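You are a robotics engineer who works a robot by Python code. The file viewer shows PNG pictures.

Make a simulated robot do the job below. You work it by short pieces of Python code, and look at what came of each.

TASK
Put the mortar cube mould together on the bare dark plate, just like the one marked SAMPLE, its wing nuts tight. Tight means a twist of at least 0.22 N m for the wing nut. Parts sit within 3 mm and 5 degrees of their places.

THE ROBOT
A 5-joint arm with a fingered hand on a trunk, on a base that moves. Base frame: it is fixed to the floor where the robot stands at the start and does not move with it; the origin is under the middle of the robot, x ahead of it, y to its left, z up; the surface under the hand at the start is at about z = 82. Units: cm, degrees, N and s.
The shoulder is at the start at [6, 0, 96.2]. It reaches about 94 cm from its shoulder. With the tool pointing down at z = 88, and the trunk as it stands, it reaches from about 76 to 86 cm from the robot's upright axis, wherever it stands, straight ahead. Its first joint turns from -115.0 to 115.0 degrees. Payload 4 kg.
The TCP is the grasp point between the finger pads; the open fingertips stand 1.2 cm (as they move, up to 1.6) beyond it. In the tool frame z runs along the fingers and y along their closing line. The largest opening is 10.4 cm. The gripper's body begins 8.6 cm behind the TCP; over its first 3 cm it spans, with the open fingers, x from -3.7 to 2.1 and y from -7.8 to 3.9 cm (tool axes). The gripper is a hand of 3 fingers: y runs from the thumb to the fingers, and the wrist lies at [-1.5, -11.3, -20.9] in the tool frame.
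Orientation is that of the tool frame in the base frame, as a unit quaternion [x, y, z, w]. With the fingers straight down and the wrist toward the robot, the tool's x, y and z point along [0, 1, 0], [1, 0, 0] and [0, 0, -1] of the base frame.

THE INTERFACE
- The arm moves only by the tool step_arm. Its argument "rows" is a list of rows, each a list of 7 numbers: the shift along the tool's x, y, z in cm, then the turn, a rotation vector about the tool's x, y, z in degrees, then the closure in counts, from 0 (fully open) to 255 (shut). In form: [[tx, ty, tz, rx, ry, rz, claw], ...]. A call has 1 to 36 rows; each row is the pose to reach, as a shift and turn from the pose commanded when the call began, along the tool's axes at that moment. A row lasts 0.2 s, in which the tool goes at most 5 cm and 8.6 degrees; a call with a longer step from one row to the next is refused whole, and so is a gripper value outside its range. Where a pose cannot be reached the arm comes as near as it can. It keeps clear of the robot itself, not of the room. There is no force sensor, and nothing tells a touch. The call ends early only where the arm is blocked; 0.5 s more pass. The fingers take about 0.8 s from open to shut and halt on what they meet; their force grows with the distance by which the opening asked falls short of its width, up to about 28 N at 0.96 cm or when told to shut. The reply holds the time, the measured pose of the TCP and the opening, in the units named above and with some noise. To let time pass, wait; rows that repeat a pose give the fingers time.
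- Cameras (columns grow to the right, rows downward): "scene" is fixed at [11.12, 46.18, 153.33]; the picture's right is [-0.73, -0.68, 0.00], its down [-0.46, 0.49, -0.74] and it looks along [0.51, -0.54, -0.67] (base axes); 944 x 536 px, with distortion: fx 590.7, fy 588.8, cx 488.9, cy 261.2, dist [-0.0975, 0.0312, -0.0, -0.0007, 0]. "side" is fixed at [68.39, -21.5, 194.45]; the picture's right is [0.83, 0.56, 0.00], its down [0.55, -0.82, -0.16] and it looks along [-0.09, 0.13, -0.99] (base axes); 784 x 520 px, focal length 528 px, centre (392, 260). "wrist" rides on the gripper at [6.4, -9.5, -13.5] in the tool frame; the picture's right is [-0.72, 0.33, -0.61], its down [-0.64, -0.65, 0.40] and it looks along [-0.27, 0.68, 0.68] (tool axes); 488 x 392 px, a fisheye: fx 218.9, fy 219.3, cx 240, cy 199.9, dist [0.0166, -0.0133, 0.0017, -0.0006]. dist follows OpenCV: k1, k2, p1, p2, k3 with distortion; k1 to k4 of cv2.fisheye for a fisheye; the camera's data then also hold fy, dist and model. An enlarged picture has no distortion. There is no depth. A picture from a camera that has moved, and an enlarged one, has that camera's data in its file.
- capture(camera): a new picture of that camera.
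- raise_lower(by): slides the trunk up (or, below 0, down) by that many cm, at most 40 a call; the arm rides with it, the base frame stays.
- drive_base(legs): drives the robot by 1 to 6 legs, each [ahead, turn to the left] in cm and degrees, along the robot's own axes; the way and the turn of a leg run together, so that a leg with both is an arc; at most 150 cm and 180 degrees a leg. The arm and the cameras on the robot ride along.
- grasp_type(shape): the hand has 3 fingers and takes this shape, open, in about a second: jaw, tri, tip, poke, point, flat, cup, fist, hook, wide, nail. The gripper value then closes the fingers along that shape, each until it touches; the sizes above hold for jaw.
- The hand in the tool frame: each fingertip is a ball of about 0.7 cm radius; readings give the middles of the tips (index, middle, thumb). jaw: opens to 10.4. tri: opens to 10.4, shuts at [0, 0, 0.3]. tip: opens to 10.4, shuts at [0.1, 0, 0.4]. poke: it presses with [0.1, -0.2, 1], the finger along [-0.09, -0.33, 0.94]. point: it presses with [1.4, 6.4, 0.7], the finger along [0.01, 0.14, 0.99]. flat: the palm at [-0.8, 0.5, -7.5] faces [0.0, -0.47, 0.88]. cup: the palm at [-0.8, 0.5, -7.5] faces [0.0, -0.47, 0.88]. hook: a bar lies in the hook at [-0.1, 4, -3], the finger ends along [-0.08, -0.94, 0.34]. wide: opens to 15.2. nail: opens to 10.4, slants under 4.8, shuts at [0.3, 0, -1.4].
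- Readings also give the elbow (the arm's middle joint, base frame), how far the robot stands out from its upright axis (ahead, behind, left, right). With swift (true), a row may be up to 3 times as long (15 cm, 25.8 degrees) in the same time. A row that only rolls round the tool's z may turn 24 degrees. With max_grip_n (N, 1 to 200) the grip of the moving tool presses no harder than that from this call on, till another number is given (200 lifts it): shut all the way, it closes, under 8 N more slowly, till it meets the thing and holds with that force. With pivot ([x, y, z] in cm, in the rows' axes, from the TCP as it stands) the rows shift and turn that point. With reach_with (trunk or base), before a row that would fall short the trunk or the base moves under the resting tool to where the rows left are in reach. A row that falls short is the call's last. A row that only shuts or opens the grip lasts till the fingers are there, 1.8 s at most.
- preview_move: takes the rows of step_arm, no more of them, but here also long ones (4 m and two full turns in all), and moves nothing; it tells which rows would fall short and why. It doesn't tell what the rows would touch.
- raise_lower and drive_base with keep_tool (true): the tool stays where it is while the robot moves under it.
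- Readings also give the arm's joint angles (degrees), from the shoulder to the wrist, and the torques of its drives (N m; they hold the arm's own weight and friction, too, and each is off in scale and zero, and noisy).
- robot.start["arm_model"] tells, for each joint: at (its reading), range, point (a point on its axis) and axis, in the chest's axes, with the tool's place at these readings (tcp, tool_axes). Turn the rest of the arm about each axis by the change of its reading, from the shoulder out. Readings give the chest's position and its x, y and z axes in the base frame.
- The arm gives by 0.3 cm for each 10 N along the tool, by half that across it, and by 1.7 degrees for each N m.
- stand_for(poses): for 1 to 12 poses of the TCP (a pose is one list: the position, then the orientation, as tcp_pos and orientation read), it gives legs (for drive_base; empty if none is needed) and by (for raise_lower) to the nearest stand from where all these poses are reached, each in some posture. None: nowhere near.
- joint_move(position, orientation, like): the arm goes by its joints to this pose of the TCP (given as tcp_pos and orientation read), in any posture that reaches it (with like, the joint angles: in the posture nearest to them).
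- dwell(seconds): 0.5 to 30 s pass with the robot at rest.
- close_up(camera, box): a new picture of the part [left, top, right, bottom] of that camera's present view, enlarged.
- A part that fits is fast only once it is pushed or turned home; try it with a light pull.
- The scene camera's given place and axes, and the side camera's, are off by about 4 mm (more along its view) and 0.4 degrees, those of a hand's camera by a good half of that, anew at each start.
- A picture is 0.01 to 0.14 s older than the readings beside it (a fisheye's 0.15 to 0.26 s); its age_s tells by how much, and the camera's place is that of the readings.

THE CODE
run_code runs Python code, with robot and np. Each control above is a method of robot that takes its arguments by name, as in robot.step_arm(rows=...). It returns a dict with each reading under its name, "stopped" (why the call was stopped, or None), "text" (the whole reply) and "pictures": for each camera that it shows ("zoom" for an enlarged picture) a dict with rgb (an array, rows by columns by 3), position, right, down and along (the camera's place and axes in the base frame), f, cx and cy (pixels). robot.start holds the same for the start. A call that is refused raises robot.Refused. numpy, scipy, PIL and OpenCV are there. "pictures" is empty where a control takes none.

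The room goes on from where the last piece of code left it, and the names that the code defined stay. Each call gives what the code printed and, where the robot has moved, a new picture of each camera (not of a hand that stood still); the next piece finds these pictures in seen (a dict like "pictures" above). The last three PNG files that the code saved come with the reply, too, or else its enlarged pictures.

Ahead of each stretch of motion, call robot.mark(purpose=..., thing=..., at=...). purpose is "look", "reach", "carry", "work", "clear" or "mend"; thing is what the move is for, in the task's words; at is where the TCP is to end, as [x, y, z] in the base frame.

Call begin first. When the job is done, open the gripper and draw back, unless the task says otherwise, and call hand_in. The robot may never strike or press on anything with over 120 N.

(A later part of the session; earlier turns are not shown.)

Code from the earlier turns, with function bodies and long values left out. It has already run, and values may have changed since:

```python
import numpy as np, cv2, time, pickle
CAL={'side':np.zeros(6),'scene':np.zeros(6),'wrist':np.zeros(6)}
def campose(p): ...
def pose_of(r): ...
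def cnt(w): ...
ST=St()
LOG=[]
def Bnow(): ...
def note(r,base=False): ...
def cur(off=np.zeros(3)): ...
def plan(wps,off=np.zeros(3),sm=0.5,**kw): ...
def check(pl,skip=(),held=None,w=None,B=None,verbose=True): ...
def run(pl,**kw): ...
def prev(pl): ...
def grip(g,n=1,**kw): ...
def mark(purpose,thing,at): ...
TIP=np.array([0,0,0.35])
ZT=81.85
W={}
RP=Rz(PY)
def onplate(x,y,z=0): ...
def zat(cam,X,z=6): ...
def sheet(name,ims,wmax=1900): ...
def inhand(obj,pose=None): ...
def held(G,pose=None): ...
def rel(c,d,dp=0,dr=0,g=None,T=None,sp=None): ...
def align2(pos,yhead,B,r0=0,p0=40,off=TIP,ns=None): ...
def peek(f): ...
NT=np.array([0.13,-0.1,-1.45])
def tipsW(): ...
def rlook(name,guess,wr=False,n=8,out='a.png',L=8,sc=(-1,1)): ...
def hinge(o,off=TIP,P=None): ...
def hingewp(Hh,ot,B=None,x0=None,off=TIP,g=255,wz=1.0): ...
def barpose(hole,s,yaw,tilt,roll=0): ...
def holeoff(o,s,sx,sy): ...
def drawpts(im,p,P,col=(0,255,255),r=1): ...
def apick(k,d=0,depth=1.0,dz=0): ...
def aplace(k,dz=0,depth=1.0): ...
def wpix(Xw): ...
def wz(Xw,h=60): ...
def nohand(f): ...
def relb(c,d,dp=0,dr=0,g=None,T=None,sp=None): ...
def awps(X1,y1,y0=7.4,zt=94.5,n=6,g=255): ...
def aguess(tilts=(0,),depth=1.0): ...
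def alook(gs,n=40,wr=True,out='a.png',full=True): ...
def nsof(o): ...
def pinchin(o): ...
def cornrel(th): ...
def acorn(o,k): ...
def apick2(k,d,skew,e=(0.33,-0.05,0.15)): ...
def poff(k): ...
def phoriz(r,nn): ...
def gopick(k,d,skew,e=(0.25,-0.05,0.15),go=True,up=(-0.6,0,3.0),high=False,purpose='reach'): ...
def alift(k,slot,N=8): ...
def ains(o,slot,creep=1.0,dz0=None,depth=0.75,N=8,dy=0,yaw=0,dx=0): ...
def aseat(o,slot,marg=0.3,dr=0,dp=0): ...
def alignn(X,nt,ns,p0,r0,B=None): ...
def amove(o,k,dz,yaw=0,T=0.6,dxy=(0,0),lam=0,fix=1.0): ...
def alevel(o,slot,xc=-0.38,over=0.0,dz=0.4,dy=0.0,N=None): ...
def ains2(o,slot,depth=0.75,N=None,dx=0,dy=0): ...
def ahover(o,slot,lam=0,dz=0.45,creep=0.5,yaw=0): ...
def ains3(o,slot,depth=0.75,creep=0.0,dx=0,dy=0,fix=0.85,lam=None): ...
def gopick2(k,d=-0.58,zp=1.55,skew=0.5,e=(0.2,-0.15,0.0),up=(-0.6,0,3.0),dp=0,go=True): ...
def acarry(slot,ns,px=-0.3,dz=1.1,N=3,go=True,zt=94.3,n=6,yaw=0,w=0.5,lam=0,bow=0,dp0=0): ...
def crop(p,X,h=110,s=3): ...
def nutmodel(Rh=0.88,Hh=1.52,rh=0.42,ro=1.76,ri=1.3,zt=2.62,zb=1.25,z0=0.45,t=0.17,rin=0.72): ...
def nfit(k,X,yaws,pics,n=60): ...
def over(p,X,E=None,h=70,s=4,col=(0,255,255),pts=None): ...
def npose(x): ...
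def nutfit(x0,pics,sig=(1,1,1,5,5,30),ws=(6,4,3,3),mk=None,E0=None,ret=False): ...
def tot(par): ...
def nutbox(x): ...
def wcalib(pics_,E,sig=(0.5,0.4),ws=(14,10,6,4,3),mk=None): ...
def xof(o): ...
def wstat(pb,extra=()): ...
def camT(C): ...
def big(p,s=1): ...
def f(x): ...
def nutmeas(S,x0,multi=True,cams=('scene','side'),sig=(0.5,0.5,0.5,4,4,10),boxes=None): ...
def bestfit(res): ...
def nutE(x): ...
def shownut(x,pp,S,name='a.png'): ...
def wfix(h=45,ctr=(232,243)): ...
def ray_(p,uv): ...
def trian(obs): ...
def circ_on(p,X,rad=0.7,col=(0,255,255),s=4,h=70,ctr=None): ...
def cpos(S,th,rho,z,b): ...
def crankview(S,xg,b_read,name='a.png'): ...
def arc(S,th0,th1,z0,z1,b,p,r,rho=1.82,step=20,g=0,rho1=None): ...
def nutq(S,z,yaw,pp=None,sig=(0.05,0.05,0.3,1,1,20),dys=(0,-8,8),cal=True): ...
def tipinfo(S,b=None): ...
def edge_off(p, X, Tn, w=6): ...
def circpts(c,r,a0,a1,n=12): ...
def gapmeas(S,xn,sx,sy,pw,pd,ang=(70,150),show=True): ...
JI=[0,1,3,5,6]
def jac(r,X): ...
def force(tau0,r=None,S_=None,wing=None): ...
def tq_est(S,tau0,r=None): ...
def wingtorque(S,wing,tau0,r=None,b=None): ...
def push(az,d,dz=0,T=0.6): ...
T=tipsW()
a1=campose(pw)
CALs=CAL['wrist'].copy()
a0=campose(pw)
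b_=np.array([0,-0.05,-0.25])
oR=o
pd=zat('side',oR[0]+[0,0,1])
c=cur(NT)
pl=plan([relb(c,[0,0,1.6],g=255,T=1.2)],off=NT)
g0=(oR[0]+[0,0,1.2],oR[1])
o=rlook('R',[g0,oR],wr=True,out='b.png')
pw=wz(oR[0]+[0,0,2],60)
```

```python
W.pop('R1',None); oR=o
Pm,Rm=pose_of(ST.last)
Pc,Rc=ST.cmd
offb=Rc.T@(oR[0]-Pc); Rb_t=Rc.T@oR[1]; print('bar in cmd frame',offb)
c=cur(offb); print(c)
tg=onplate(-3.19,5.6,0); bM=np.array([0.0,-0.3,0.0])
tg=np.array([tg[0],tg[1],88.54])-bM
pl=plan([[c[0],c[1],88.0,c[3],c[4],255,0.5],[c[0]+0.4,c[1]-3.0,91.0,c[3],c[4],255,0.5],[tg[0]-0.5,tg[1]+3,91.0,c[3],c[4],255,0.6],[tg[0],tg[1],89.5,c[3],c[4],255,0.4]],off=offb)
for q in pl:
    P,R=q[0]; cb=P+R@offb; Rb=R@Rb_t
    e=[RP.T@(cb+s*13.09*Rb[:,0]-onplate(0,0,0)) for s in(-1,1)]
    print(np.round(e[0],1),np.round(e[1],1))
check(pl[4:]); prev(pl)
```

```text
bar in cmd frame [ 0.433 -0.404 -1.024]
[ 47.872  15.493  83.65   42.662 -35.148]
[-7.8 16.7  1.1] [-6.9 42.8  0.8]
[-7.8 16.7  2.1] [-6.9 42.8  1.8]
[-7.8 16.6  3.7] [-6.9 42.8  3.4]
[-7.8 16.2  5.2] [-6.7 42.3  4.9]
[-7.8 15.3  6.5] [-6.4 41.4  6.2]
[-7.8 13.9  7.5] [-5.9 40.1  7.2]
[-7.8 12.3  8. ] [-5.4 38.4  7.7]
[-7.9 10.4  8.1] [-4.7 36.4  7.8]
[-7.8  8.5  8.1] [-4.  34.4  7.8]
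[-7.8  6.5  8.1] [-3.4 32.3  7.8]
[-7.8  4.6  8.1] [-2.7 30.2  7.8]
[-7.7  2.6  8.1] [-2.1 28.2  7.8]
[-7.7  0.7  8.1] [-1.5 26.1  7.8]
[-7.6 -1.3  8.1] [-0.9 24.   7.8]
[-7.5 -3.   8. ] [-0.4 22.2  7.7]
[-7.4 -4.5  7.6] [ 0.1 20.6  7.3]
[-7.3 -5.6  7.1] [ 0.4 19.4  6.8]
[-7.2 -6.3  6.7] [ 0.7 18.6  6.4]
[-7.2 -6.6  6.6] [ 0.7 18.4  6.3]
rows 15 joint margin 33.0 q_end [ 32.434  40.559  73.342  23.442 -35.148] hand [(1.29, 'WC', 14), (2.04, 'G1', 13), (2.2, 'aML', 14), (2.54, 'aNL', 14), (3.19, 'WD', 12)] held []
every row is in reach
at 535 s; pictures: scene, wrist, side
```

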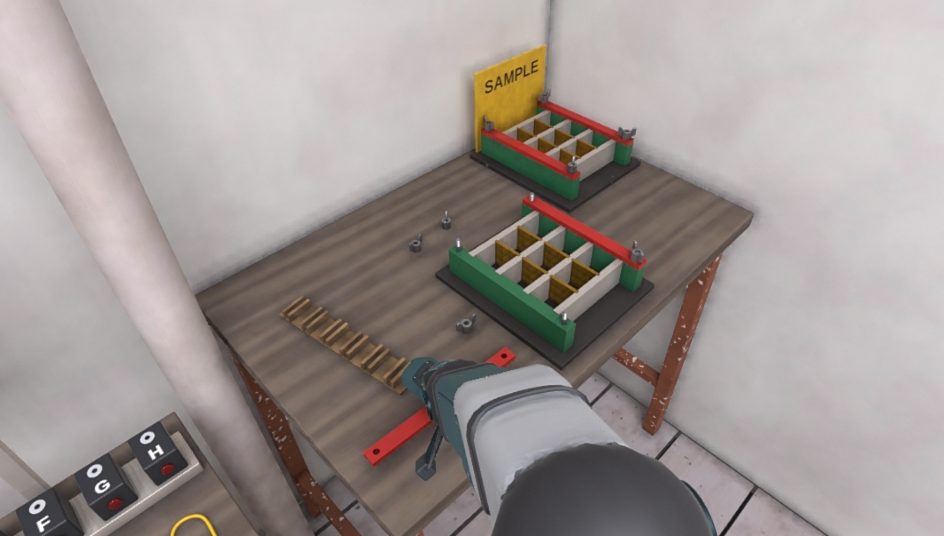

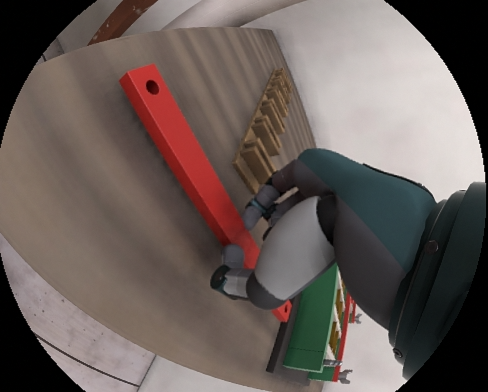

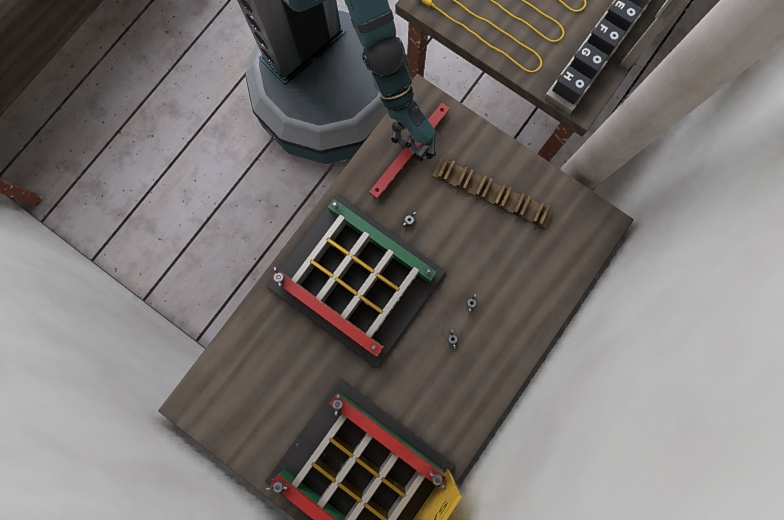

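```python
r=run(pl)
P,R=ST.cmd
g0=(P+R@offb+bM,R@Rb_t)
o=rlook('R',[g0],wr=True,out='b.png')
print(tipsW())
```

```text
t 539.4 tcp [51.13 -9.39 88.95] err [-0.055  0.004  0.224] [-0.163  0.376  0.565] w 1.61 q [ 32.4  40.3  73.3  23.8 -35.8] tq [  0.21 -24.33  -9.98  -1.39   0.11] B [ -4.638  43.846  96.171 -12.997] tips [[0.47, 1.55, -1.3], [-0.77, -0.24, -5.92], [0.34, -1.7, -1.55]]
R c [51.28  -8.758 89.513] plate [-2.962  5.661  6.443] ypr [75.145  1.764 -0.346] moved [ 0.013 -0.01   0.089  0.149  0.87  -0.018] sd [0.003 0.005 0.008 0.073 0.201 0.021] fit 531 0.99 739 0.87 wcam [ 0.001  0.315  0.27   0.167 -0.049  0.364]
[[52.897 -8.957 89.951]
 [51.42  -7.775 94.695]
 [49.793 -8.    90.249]]
at 539 s; pictures: scene, wrist, side, b.png
```

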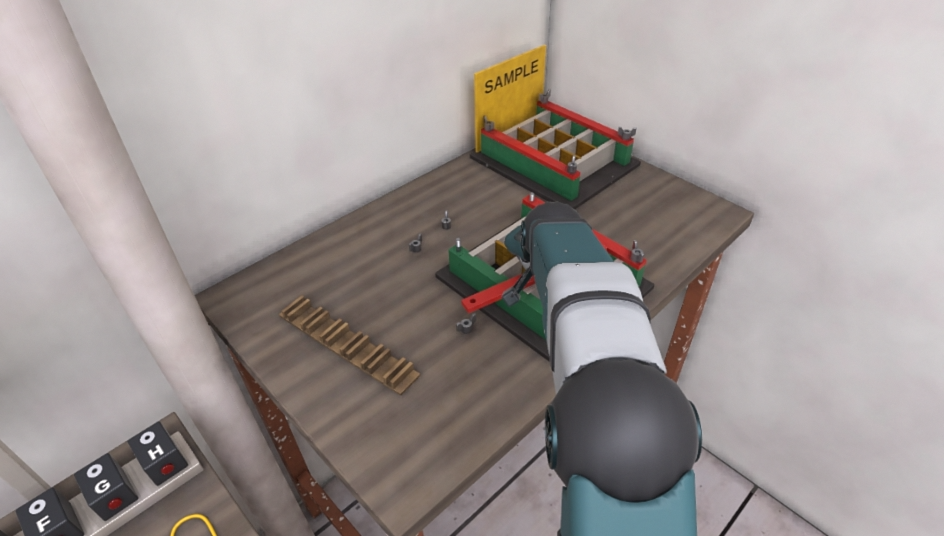

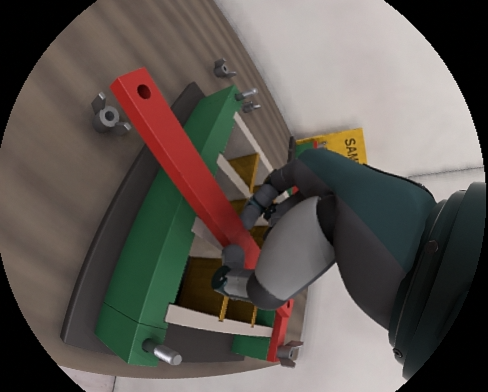

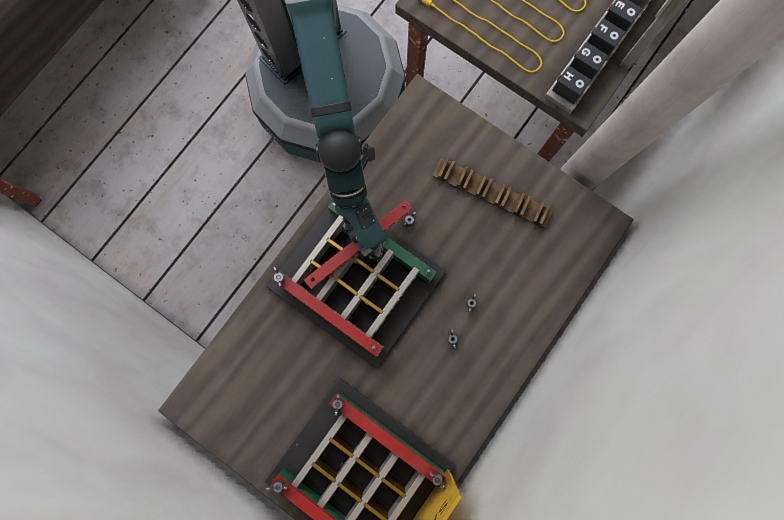

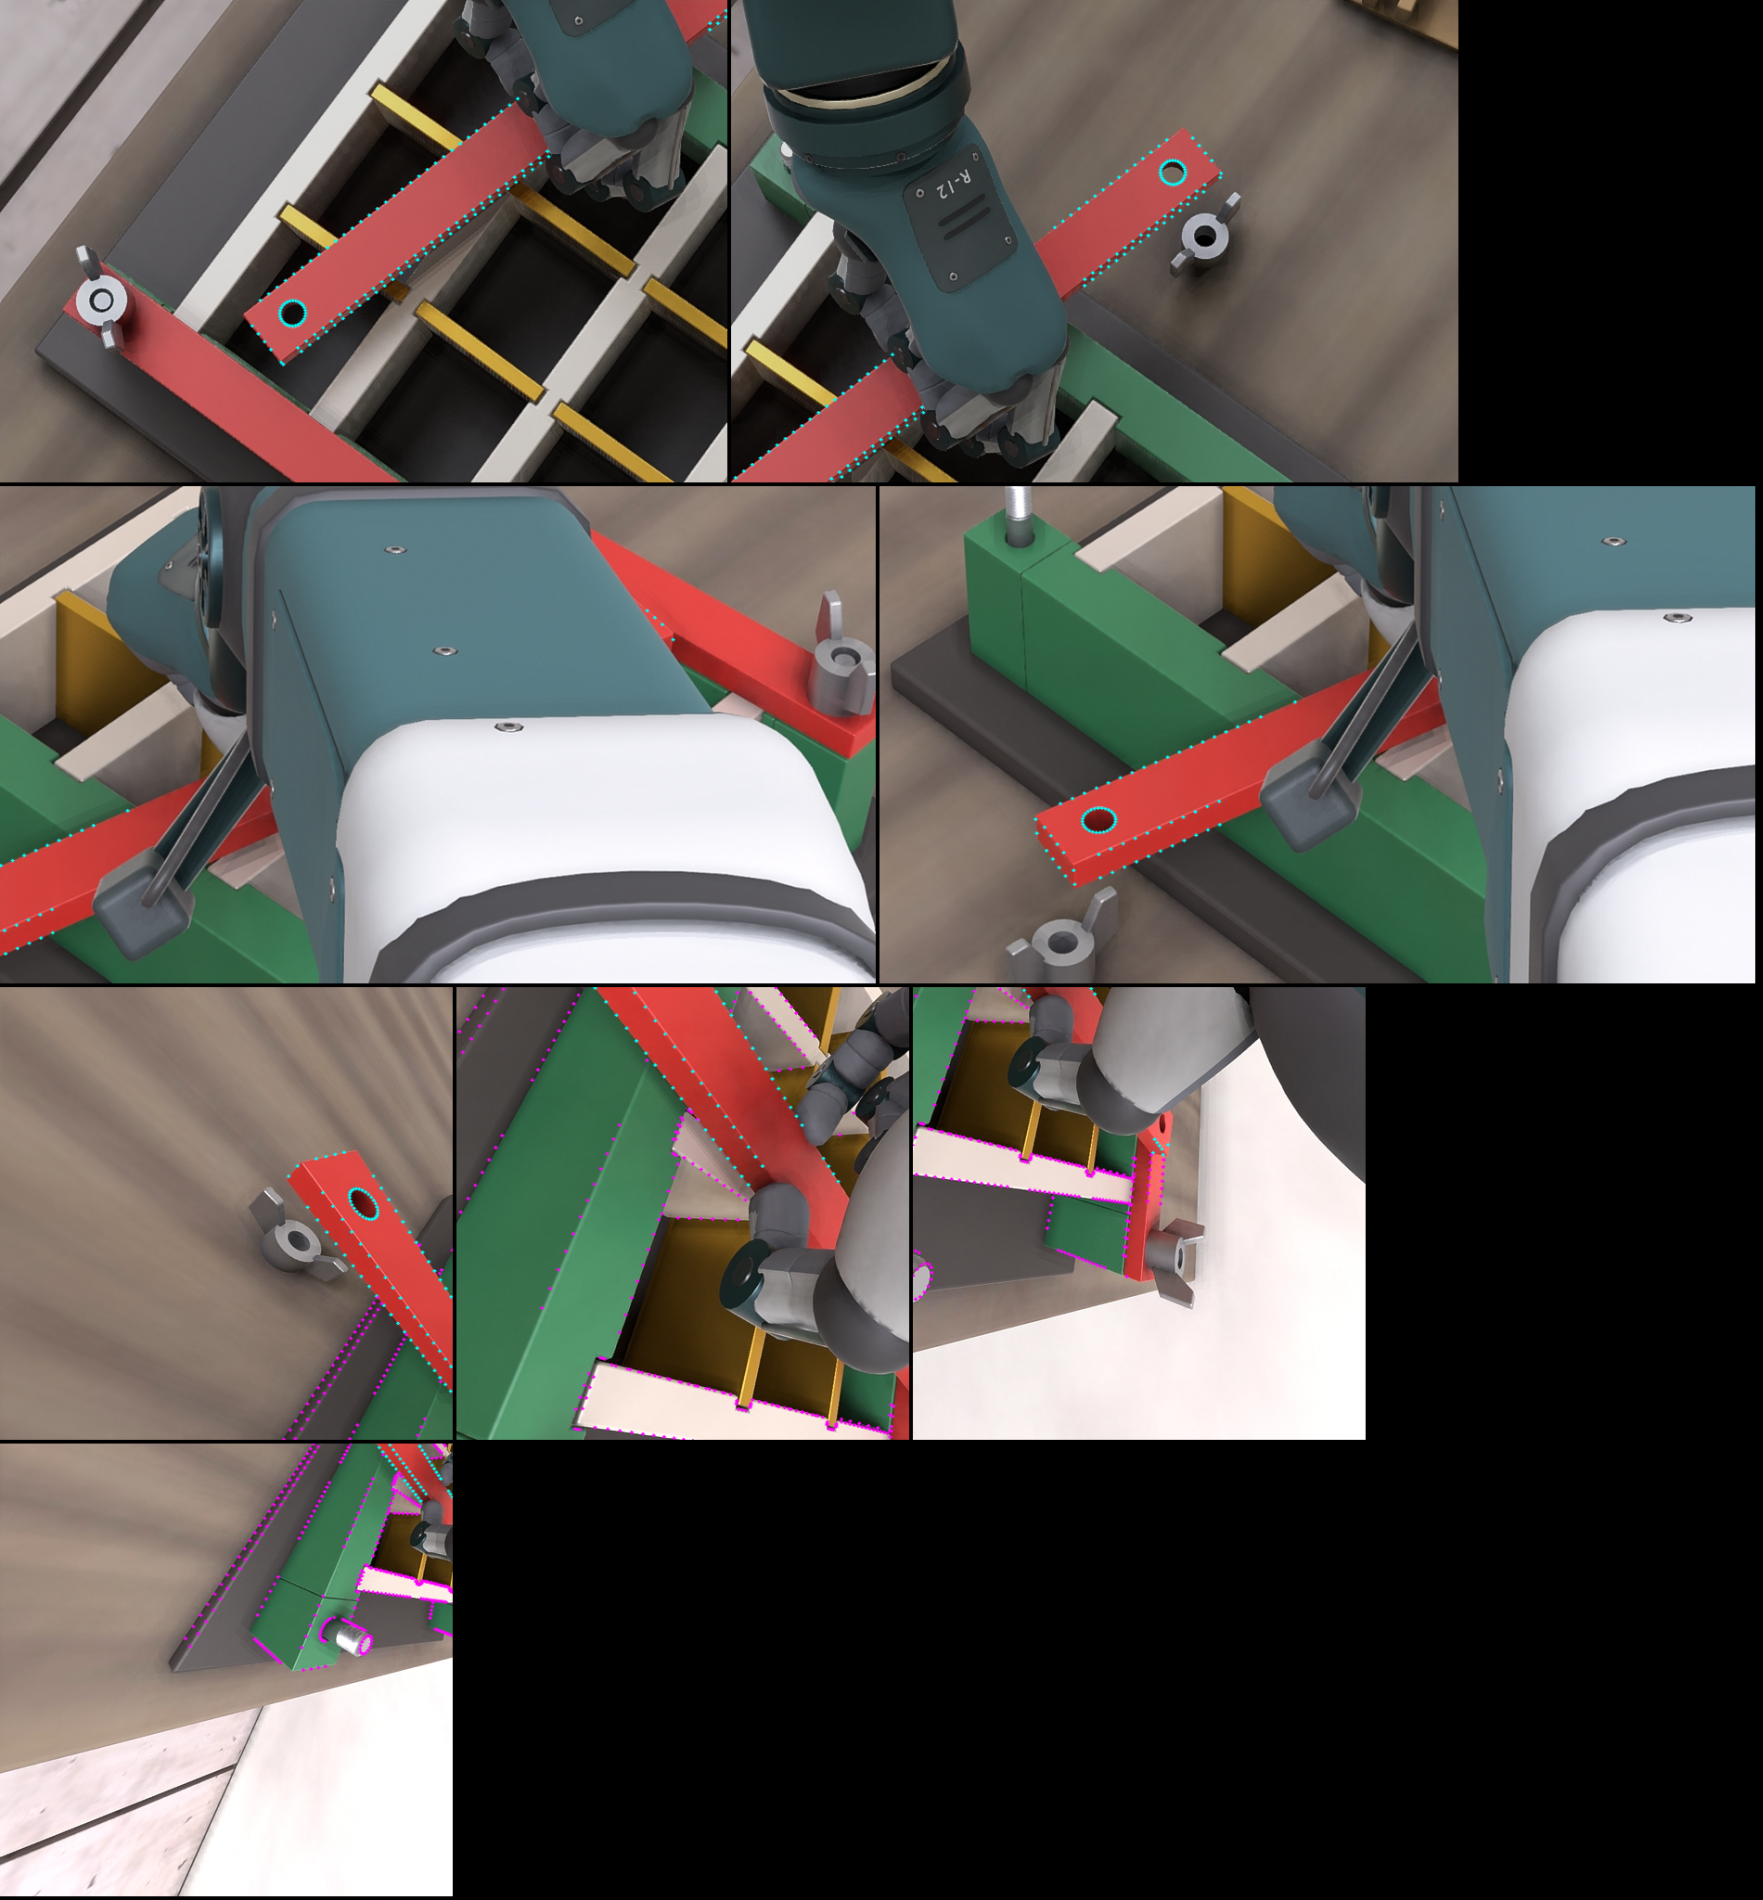

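```python
oR=o
c=cur(NT)
pl=plan([rel(c,[-0.2,-0.05,-0.6],g=255,T=0.6),rel(c,[-0.2,-0.05,-1.15],g=255,T=0.6)],off=NT)
r=run(pl); print(tipsW())
r=grip(cnt(3.3),1)
mark('clear','red bar',list(ST.cmd[0]+[0,0,4]))
c=cur(NT)
pl=plan([rel(c,[0,0,4.2],g=cnt(3.3),T=1.0)],off=NT)
r=run(pl)
g0=(oR[0]+RP@np.array([-0.2,-0.05,-0.97]),oR[1])
o=rlook('R',[g0],wr=True,out='b.png')
```

```text
t 541.3 tcp [50.96 -9.37 87.99] err [-0.022  0.065  0.414] [-0.272  0.297  0.632] w 1.61 q [ 32.5  40.6  74.5  22.2 -35.9] tq [  0.47 -21.4   -9.04  -1.03   0.1 ] B [ -4.637  43.846  96.171 -12.997] tips [[0.47, 1.55, -1.3], [-0.77, -0.24, -5.92], [0.34, -1.7, -1.55]]
[[52.727 -8.937 88.993]
 [51.244 -7.744 93.732]
 [49.623 -7.976 89.285]]
t 542.6 tcp [50.99 -9.41 87.82] err [0.008 0.025 0.244] [-0.337  0.388  0.618] w 3.35 q [ 32.5  40.7  74.5  22.2 -35.9] tq [  0.44 -20.9   -8.06  -0.73   0.09] B [ -4.637  43.845  96.172 -12.997] tips [[0.23, 2.43, -1.31], [-0.86, -0.44, -4.82], [0.23, -2.48, -1.56]]
t 544.5 tcp [50.9  -9.34 92.07] err [-0.082  0.095  0.294] [-0.337  0.388  0.618] w 3.35 q [ 32.5  38.3  71.6  27.5 -35.9] tq [  0.1  -20.52  -8.53  -0.71   0.1 ] B [ -4.636  43.844  96.172 -12.997] tips [[0.23, 2.43, -1.31], [-0.86, -0.44, -4.82], [0.23, -2.48, -1.56]]
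R c [51.035 -8.742 88.525] plate [-3.206  5.667  5.455] ypr [74.719 -0.091 -0.988] moved [-0.036  0.016 -0.176  0.932  0.225 -0.153] sd [0.003 0.005 0.007 0.07  0.188 0.019] fit 682 0.99 830 0.93 wcam [-0.008  0.284  0.507  0.236 -0.113  0.236]
at 545 s; pictures: scene, wrist, side, b.png
```

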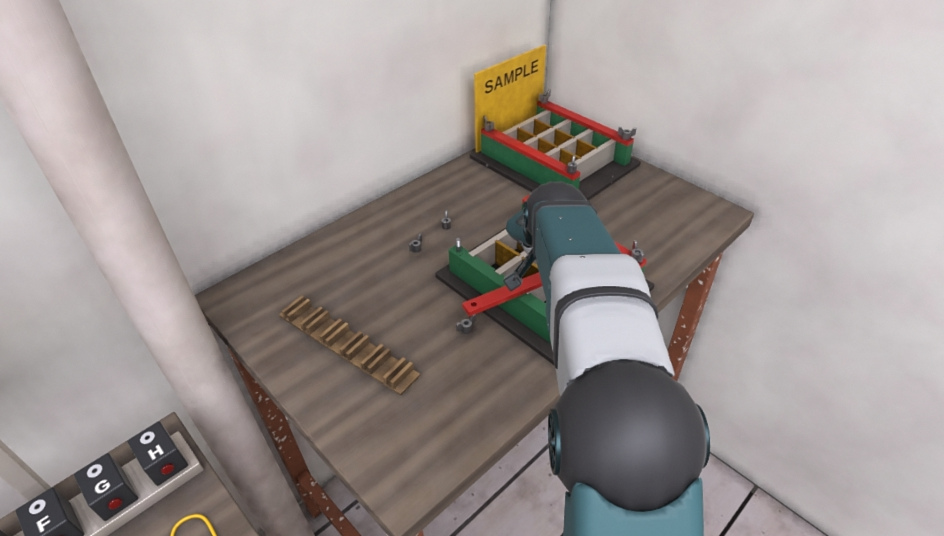

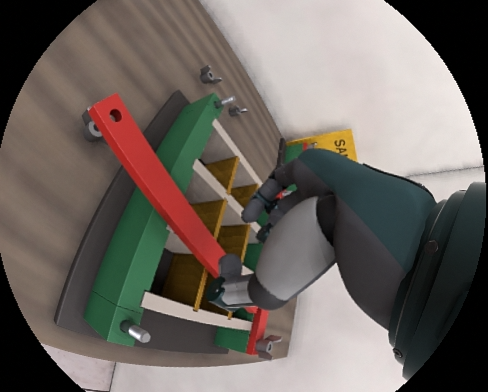

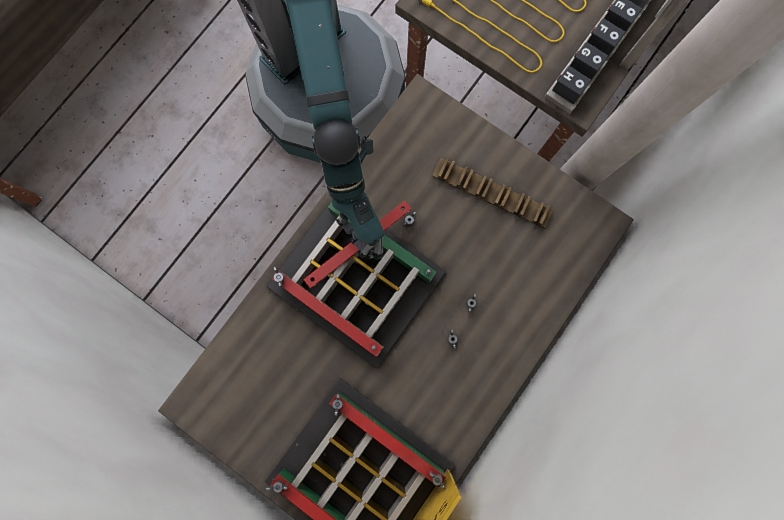

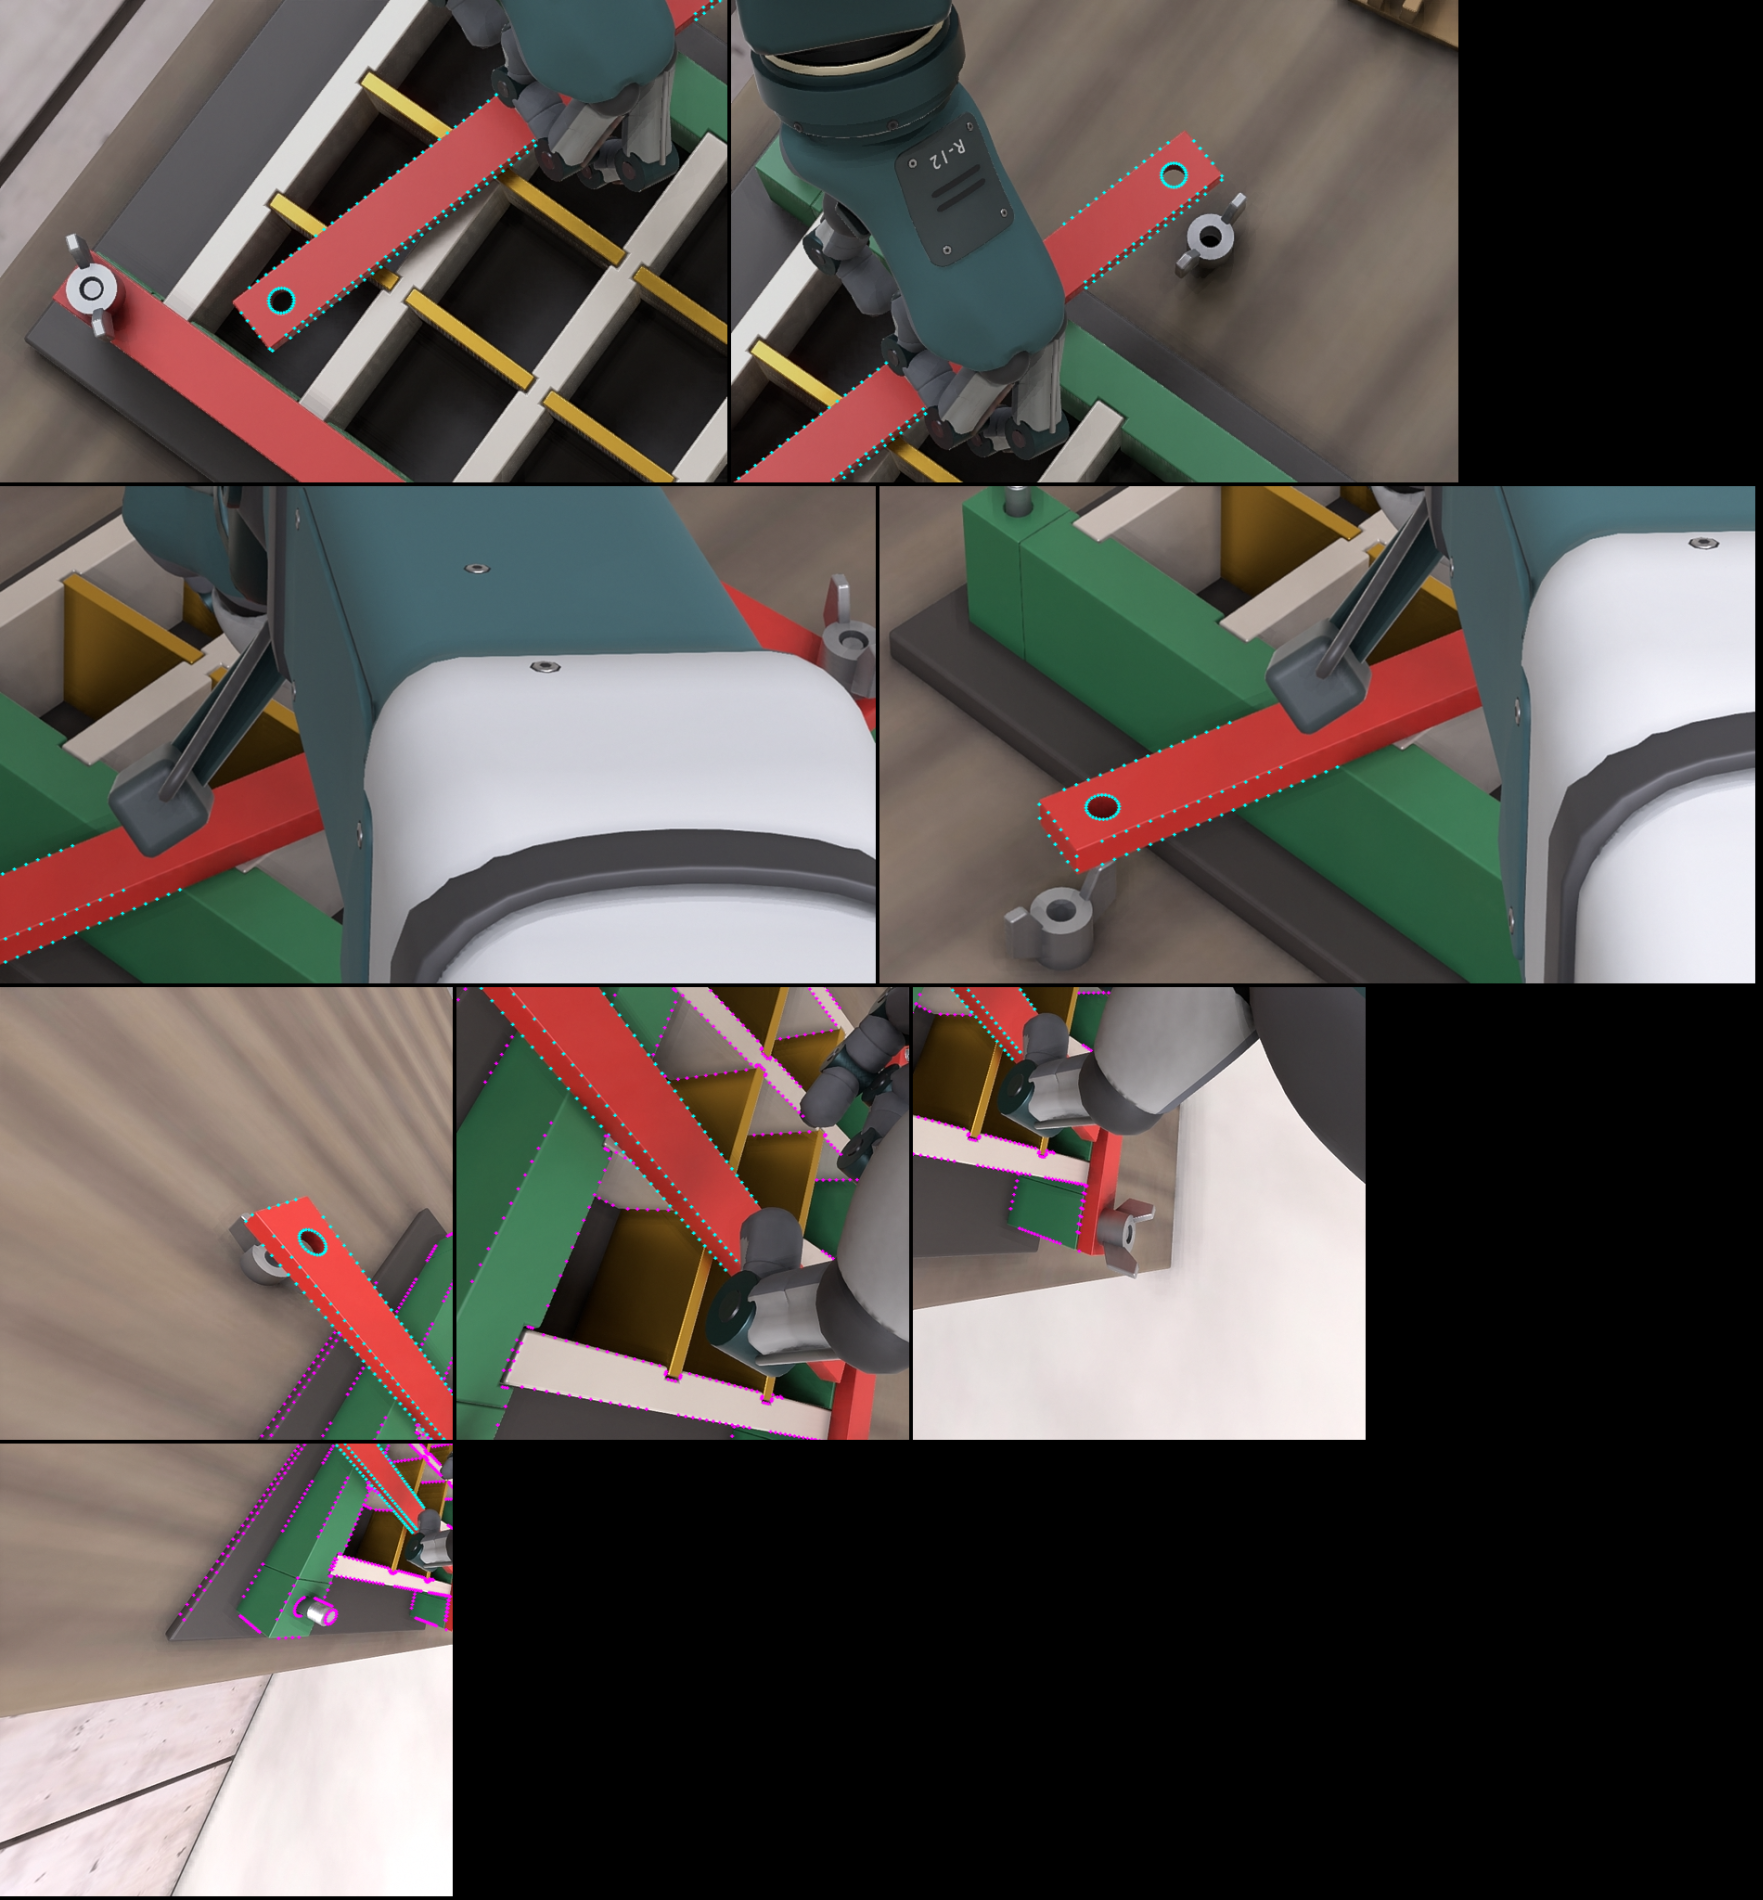

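```python
oR=o
for i in range(96,122):
    e=LOG[i]; P,R=pose_of(e); ft=np.array(e['fingertips']); T=P+ft@R.T; m=(T[0]+T[2])/2
    q=np.array(e['joint angles'])[JI]
    print(i,e['time_s'],e['shape'],'mid',np.round(RP.T@(m-onplate(0,0,0)),2),'yaz %.1f'%np.degrees(np.arctan2(R[1,1],R[0,1])),'yz %.2f'%R[2,1],'lean %.1f'%np.degrees(np.arcsin(R[2,0])),'w',e['grip_width'],ft[0],ft[2],'r',q[4],'tq',np.array(e['joint torques'])[JI])
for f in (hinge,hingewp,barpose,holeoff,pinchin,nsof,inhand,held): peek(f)
```

```text
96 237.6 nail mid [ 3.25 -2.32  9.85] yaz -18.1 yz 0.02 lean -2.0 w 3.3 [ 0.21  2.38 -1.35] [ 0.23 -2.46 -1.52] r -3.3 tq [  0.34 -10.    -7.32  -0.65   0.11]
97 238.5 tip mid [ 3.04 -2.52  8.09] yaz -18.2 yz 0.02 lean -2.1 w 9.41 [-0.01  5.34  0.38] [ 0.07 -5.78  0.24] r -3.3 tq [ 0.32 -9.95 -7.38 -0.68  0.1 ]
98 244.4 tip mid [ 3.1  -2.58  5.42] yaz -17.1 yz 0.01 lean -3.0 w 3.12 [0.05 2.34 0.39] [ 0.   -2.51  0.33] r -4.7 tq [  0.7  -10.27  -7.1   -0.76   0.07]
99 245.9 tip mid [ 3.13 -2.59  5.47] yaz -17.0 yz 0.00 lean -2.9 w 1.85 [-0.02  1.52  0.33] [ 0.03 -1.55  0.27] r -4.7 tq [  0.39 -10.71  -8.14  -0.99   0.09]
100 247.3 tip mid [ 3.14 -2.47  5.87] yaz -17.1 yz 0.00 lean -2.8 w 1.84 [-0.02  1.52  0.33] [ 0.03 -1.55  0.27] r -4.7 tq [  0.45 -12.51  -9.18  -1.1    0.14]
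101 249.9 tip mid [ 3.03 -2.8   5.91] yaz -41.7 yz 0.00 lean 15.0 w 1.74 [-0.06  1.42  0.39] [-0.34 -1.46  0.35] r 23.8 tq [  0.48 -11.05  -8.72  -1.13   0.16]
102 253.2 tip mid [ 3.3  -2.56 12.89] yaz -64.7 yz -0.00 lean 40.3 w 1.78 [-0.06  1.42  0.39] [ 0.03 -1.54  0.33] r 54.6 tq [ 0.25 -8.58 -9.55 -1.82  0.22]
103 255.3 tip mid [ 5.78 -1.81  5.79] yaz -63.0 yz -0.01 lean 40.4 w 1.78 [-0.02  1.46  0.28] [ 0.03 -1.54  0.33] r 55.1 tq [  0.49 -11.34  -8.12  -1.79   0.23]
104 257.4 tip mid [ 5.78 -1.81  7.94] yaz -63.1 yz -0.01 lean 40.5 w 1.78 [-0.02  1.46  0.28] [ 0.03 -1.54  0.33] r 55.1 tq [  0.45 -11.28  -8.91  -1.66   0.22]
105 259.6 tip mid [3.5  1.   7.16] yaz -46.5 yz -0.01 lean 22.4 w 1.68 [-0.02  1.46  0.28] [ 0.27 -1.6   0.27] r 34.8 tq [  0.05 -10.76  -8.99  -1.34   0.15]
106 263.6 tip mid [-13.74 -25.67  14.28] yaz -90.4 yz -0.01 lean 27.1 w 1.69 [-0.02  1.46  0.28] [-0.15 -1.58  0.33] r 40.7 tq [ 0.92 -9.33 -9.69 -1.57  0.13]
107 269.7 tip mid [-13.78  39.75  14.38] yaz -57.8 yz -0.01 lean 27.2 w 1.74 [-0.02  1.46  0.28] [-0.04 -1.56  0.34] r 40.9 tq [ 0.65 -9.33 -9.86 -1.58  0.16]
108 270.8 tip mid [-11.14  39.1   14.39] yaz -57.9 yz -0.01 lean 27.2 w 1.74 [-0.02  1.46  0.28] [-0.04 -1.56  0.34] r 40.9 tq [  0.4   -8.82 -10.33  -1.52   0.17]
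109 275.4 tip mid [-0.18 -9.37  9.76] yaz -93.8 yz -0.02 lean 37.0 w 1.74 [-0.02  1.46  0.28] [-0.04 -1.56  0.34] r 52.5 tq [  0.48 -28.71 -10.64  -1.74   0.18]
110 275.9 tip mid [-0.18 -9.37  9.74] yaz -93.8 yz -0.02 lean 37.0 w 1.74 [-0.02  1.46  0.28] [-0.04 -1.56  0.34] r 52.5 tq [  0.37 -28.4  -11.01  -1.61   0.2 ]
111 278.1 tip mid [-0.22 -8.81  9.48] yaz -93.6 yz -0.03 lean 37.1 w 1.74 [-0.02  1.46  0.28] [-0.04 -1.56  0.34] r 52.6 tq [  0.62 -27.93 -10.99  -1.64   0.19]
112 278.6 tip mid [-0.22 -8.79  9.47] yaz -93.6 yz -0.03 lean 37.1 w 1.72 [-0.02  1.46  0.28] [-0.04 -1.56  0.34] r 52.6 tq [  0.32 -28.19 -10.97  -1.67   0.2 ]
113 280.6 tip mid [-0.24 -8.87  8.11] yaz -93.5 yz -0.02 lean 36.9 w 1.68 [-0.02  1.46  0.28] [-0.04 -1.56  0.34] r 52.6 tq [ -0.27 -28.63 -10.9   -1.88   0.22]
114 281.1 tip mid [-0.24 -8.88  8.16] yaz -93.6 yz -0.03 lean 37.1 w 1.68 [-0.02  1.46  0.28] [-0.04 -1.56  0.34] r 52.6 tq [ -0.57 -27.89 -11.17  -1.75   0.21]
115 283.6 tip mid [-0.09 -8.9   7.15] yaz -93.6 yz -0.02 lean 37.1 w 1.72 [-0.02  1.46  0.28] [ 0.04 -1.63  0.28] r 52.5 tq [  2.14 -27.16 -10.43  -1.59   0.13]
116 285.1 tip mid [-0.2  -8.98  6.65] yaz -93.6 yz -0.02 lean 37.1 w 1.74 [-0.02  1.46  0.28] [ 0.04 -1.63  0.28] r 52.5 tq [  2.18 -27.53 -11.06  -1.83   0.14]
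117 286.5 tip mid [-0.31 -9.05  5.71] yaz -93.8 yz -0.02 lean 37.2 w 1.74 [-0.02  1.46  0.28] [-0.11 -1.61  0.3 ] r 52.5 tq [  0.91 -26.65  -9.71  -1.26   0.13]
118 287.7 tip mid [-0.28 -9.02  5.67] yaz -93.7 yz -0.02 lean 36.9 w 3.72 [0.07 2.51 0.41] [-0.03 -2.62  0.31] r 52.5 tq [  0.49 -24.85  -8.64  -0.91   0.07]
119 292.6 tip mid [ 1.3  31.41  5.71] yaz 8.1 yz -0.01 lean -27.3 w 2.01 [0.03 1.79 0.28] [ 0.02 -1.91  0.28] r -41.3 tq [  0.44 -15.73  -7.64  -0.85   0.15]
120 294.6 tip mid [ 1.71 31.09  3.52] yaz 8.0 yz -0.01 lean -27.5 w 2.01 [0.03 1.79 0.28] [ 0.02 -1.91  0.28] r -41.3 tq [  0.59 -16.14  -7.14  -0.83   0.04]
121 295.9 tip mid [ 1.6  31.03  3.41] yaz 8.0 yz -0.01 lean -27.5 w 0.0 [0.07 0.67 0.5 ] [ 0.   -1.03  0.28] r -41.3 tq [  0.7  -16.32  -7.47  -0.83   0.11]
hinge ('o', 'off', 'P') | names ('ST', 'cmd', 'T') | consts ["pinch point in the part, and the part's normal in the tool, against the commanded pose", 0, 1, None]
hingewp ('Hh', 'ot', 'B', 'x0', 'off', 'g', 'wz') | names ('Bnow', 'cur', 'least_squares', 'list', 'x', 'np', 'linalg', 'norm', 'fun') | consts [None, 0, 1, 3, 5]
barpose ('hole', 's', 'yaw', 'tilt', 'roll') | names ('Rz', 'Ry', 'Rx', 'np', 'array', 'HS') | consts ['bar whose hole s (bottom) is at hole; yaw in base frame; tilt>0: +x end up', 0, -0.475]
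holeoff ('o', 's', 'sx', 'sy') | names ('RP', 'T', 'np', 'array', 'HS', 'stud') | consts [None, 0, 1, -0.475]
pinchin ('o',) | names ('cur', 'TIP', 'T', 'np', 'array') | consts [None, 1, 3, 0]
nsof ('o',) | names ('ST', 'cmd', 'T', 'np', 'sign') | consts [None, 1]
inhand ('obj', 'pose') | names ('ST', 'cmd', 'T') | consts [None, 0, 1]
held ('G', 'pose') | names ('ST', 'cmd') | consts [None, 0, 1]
at 545 s; pictures: none, as the robot has not moved
```

```python
mark('reach','red bar',list(oR[0]))
W['R1']=(oR[0],oR[1],np.array([13.09,1.1,0.475]))
yawb=np.degrees(np.arctan2(oR[1][1,0],oR[1][0,0]))
bM=np.array([0.08,-0.28,0.05])
G=oR[0]+0.12*oR[1][:,0]-bM
pr,_=align2(G,yawb-90,Bnow(),r0=-35,p0=42,off=TIP); print(pr,yawb)
r=robot.grasp_type(shape='tip'); note(r); ST.g=0
pl=plan([[*(G+[0,0,2.4]),pr[0],pr[1],cnt(3.6),-0.8],[*G,pr[0],pr[1],cnt(3.4),-0.8]],off=TIP)
check(pl)
r=run(pl)
T=tipsW(); print(T, 'mid in bar',oR[1].T@((T[0]+T[2])/2-oR[0]))
o=rlook('R',[oR],wr=True,out='b.png')
pw=wz(oR[0]+[0,0,0.5],55); pd=zat('side',oR[0])
a1=campose(pw); CALs=CAL['wrist'].copy(); CAL['wrist']=np.zeros(6); a0=campose(pw); CAL['wrist']=CALs
print('cam shift',a1[0]-a0[0])
b_=np.array([0.1,-0.3,-0.25])
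sheet('a.png',[circ_on(pw,T[2]+b_,h=110,s=4),circ_on(pw,T[0]+b_,h=110,s=4),circ_on(pd,T[2]+b_,h=70,s=6),circ_on(pd,T[0]+b_,h=70,s=6)])
```

```text
[ 43.865 -38.223] 72.37008707821167
rows 11 joint margin 55.0 q_end [ 31.688  38.192  77.846  20.101 -38.223] hand [(0.41, 'R1', 10), (0.96, 'G1', 10), (1.05, 'WC', 10), (1.7, 'aML', 10), (2.62, 'WD', 1)] held []
t 548.2 tcp [51.02 -8.   89.1 ] err [-0.01   0.203  0.308] [-0.03   0.253  0.037] w 3.41 q [ 31.7  37.8  77.8  20.7 -38.4] tq [  0.55 -20.38  -7.88  -0.78   0.11] B [ -4.635  43.843  96.172 -12.997] tips [[0.05, 2.28, 0.35], [-0.89, -0.24, -4.73], [0.03, -2.37, 0.23]]
[[53.194 -8.693 88.755]
 [51.122 -6.752 93.754]
 [48.712 -7.454 88.887]] mid in bar [0.612 0.276 0.3  ]
R c [51.034 -8.748 88.526] plate [-3.207  5.661  5.456] ypr [74.702 -0.045 -0.844] moved [ 0.012 -0.005  0.067  0.273  0.316 -0.037] sd [0.003 0.005 0.004 0.062 0.181 0.019] fit 671 0.98 1080 0.93 wcam [-0.1    0.357  0.372  0.339  0.098  0.236]
cam shift [ 0.278 -0.334 -0.294]
at 548 s; pictures: scene, wrist, side, b.png, a.png
```

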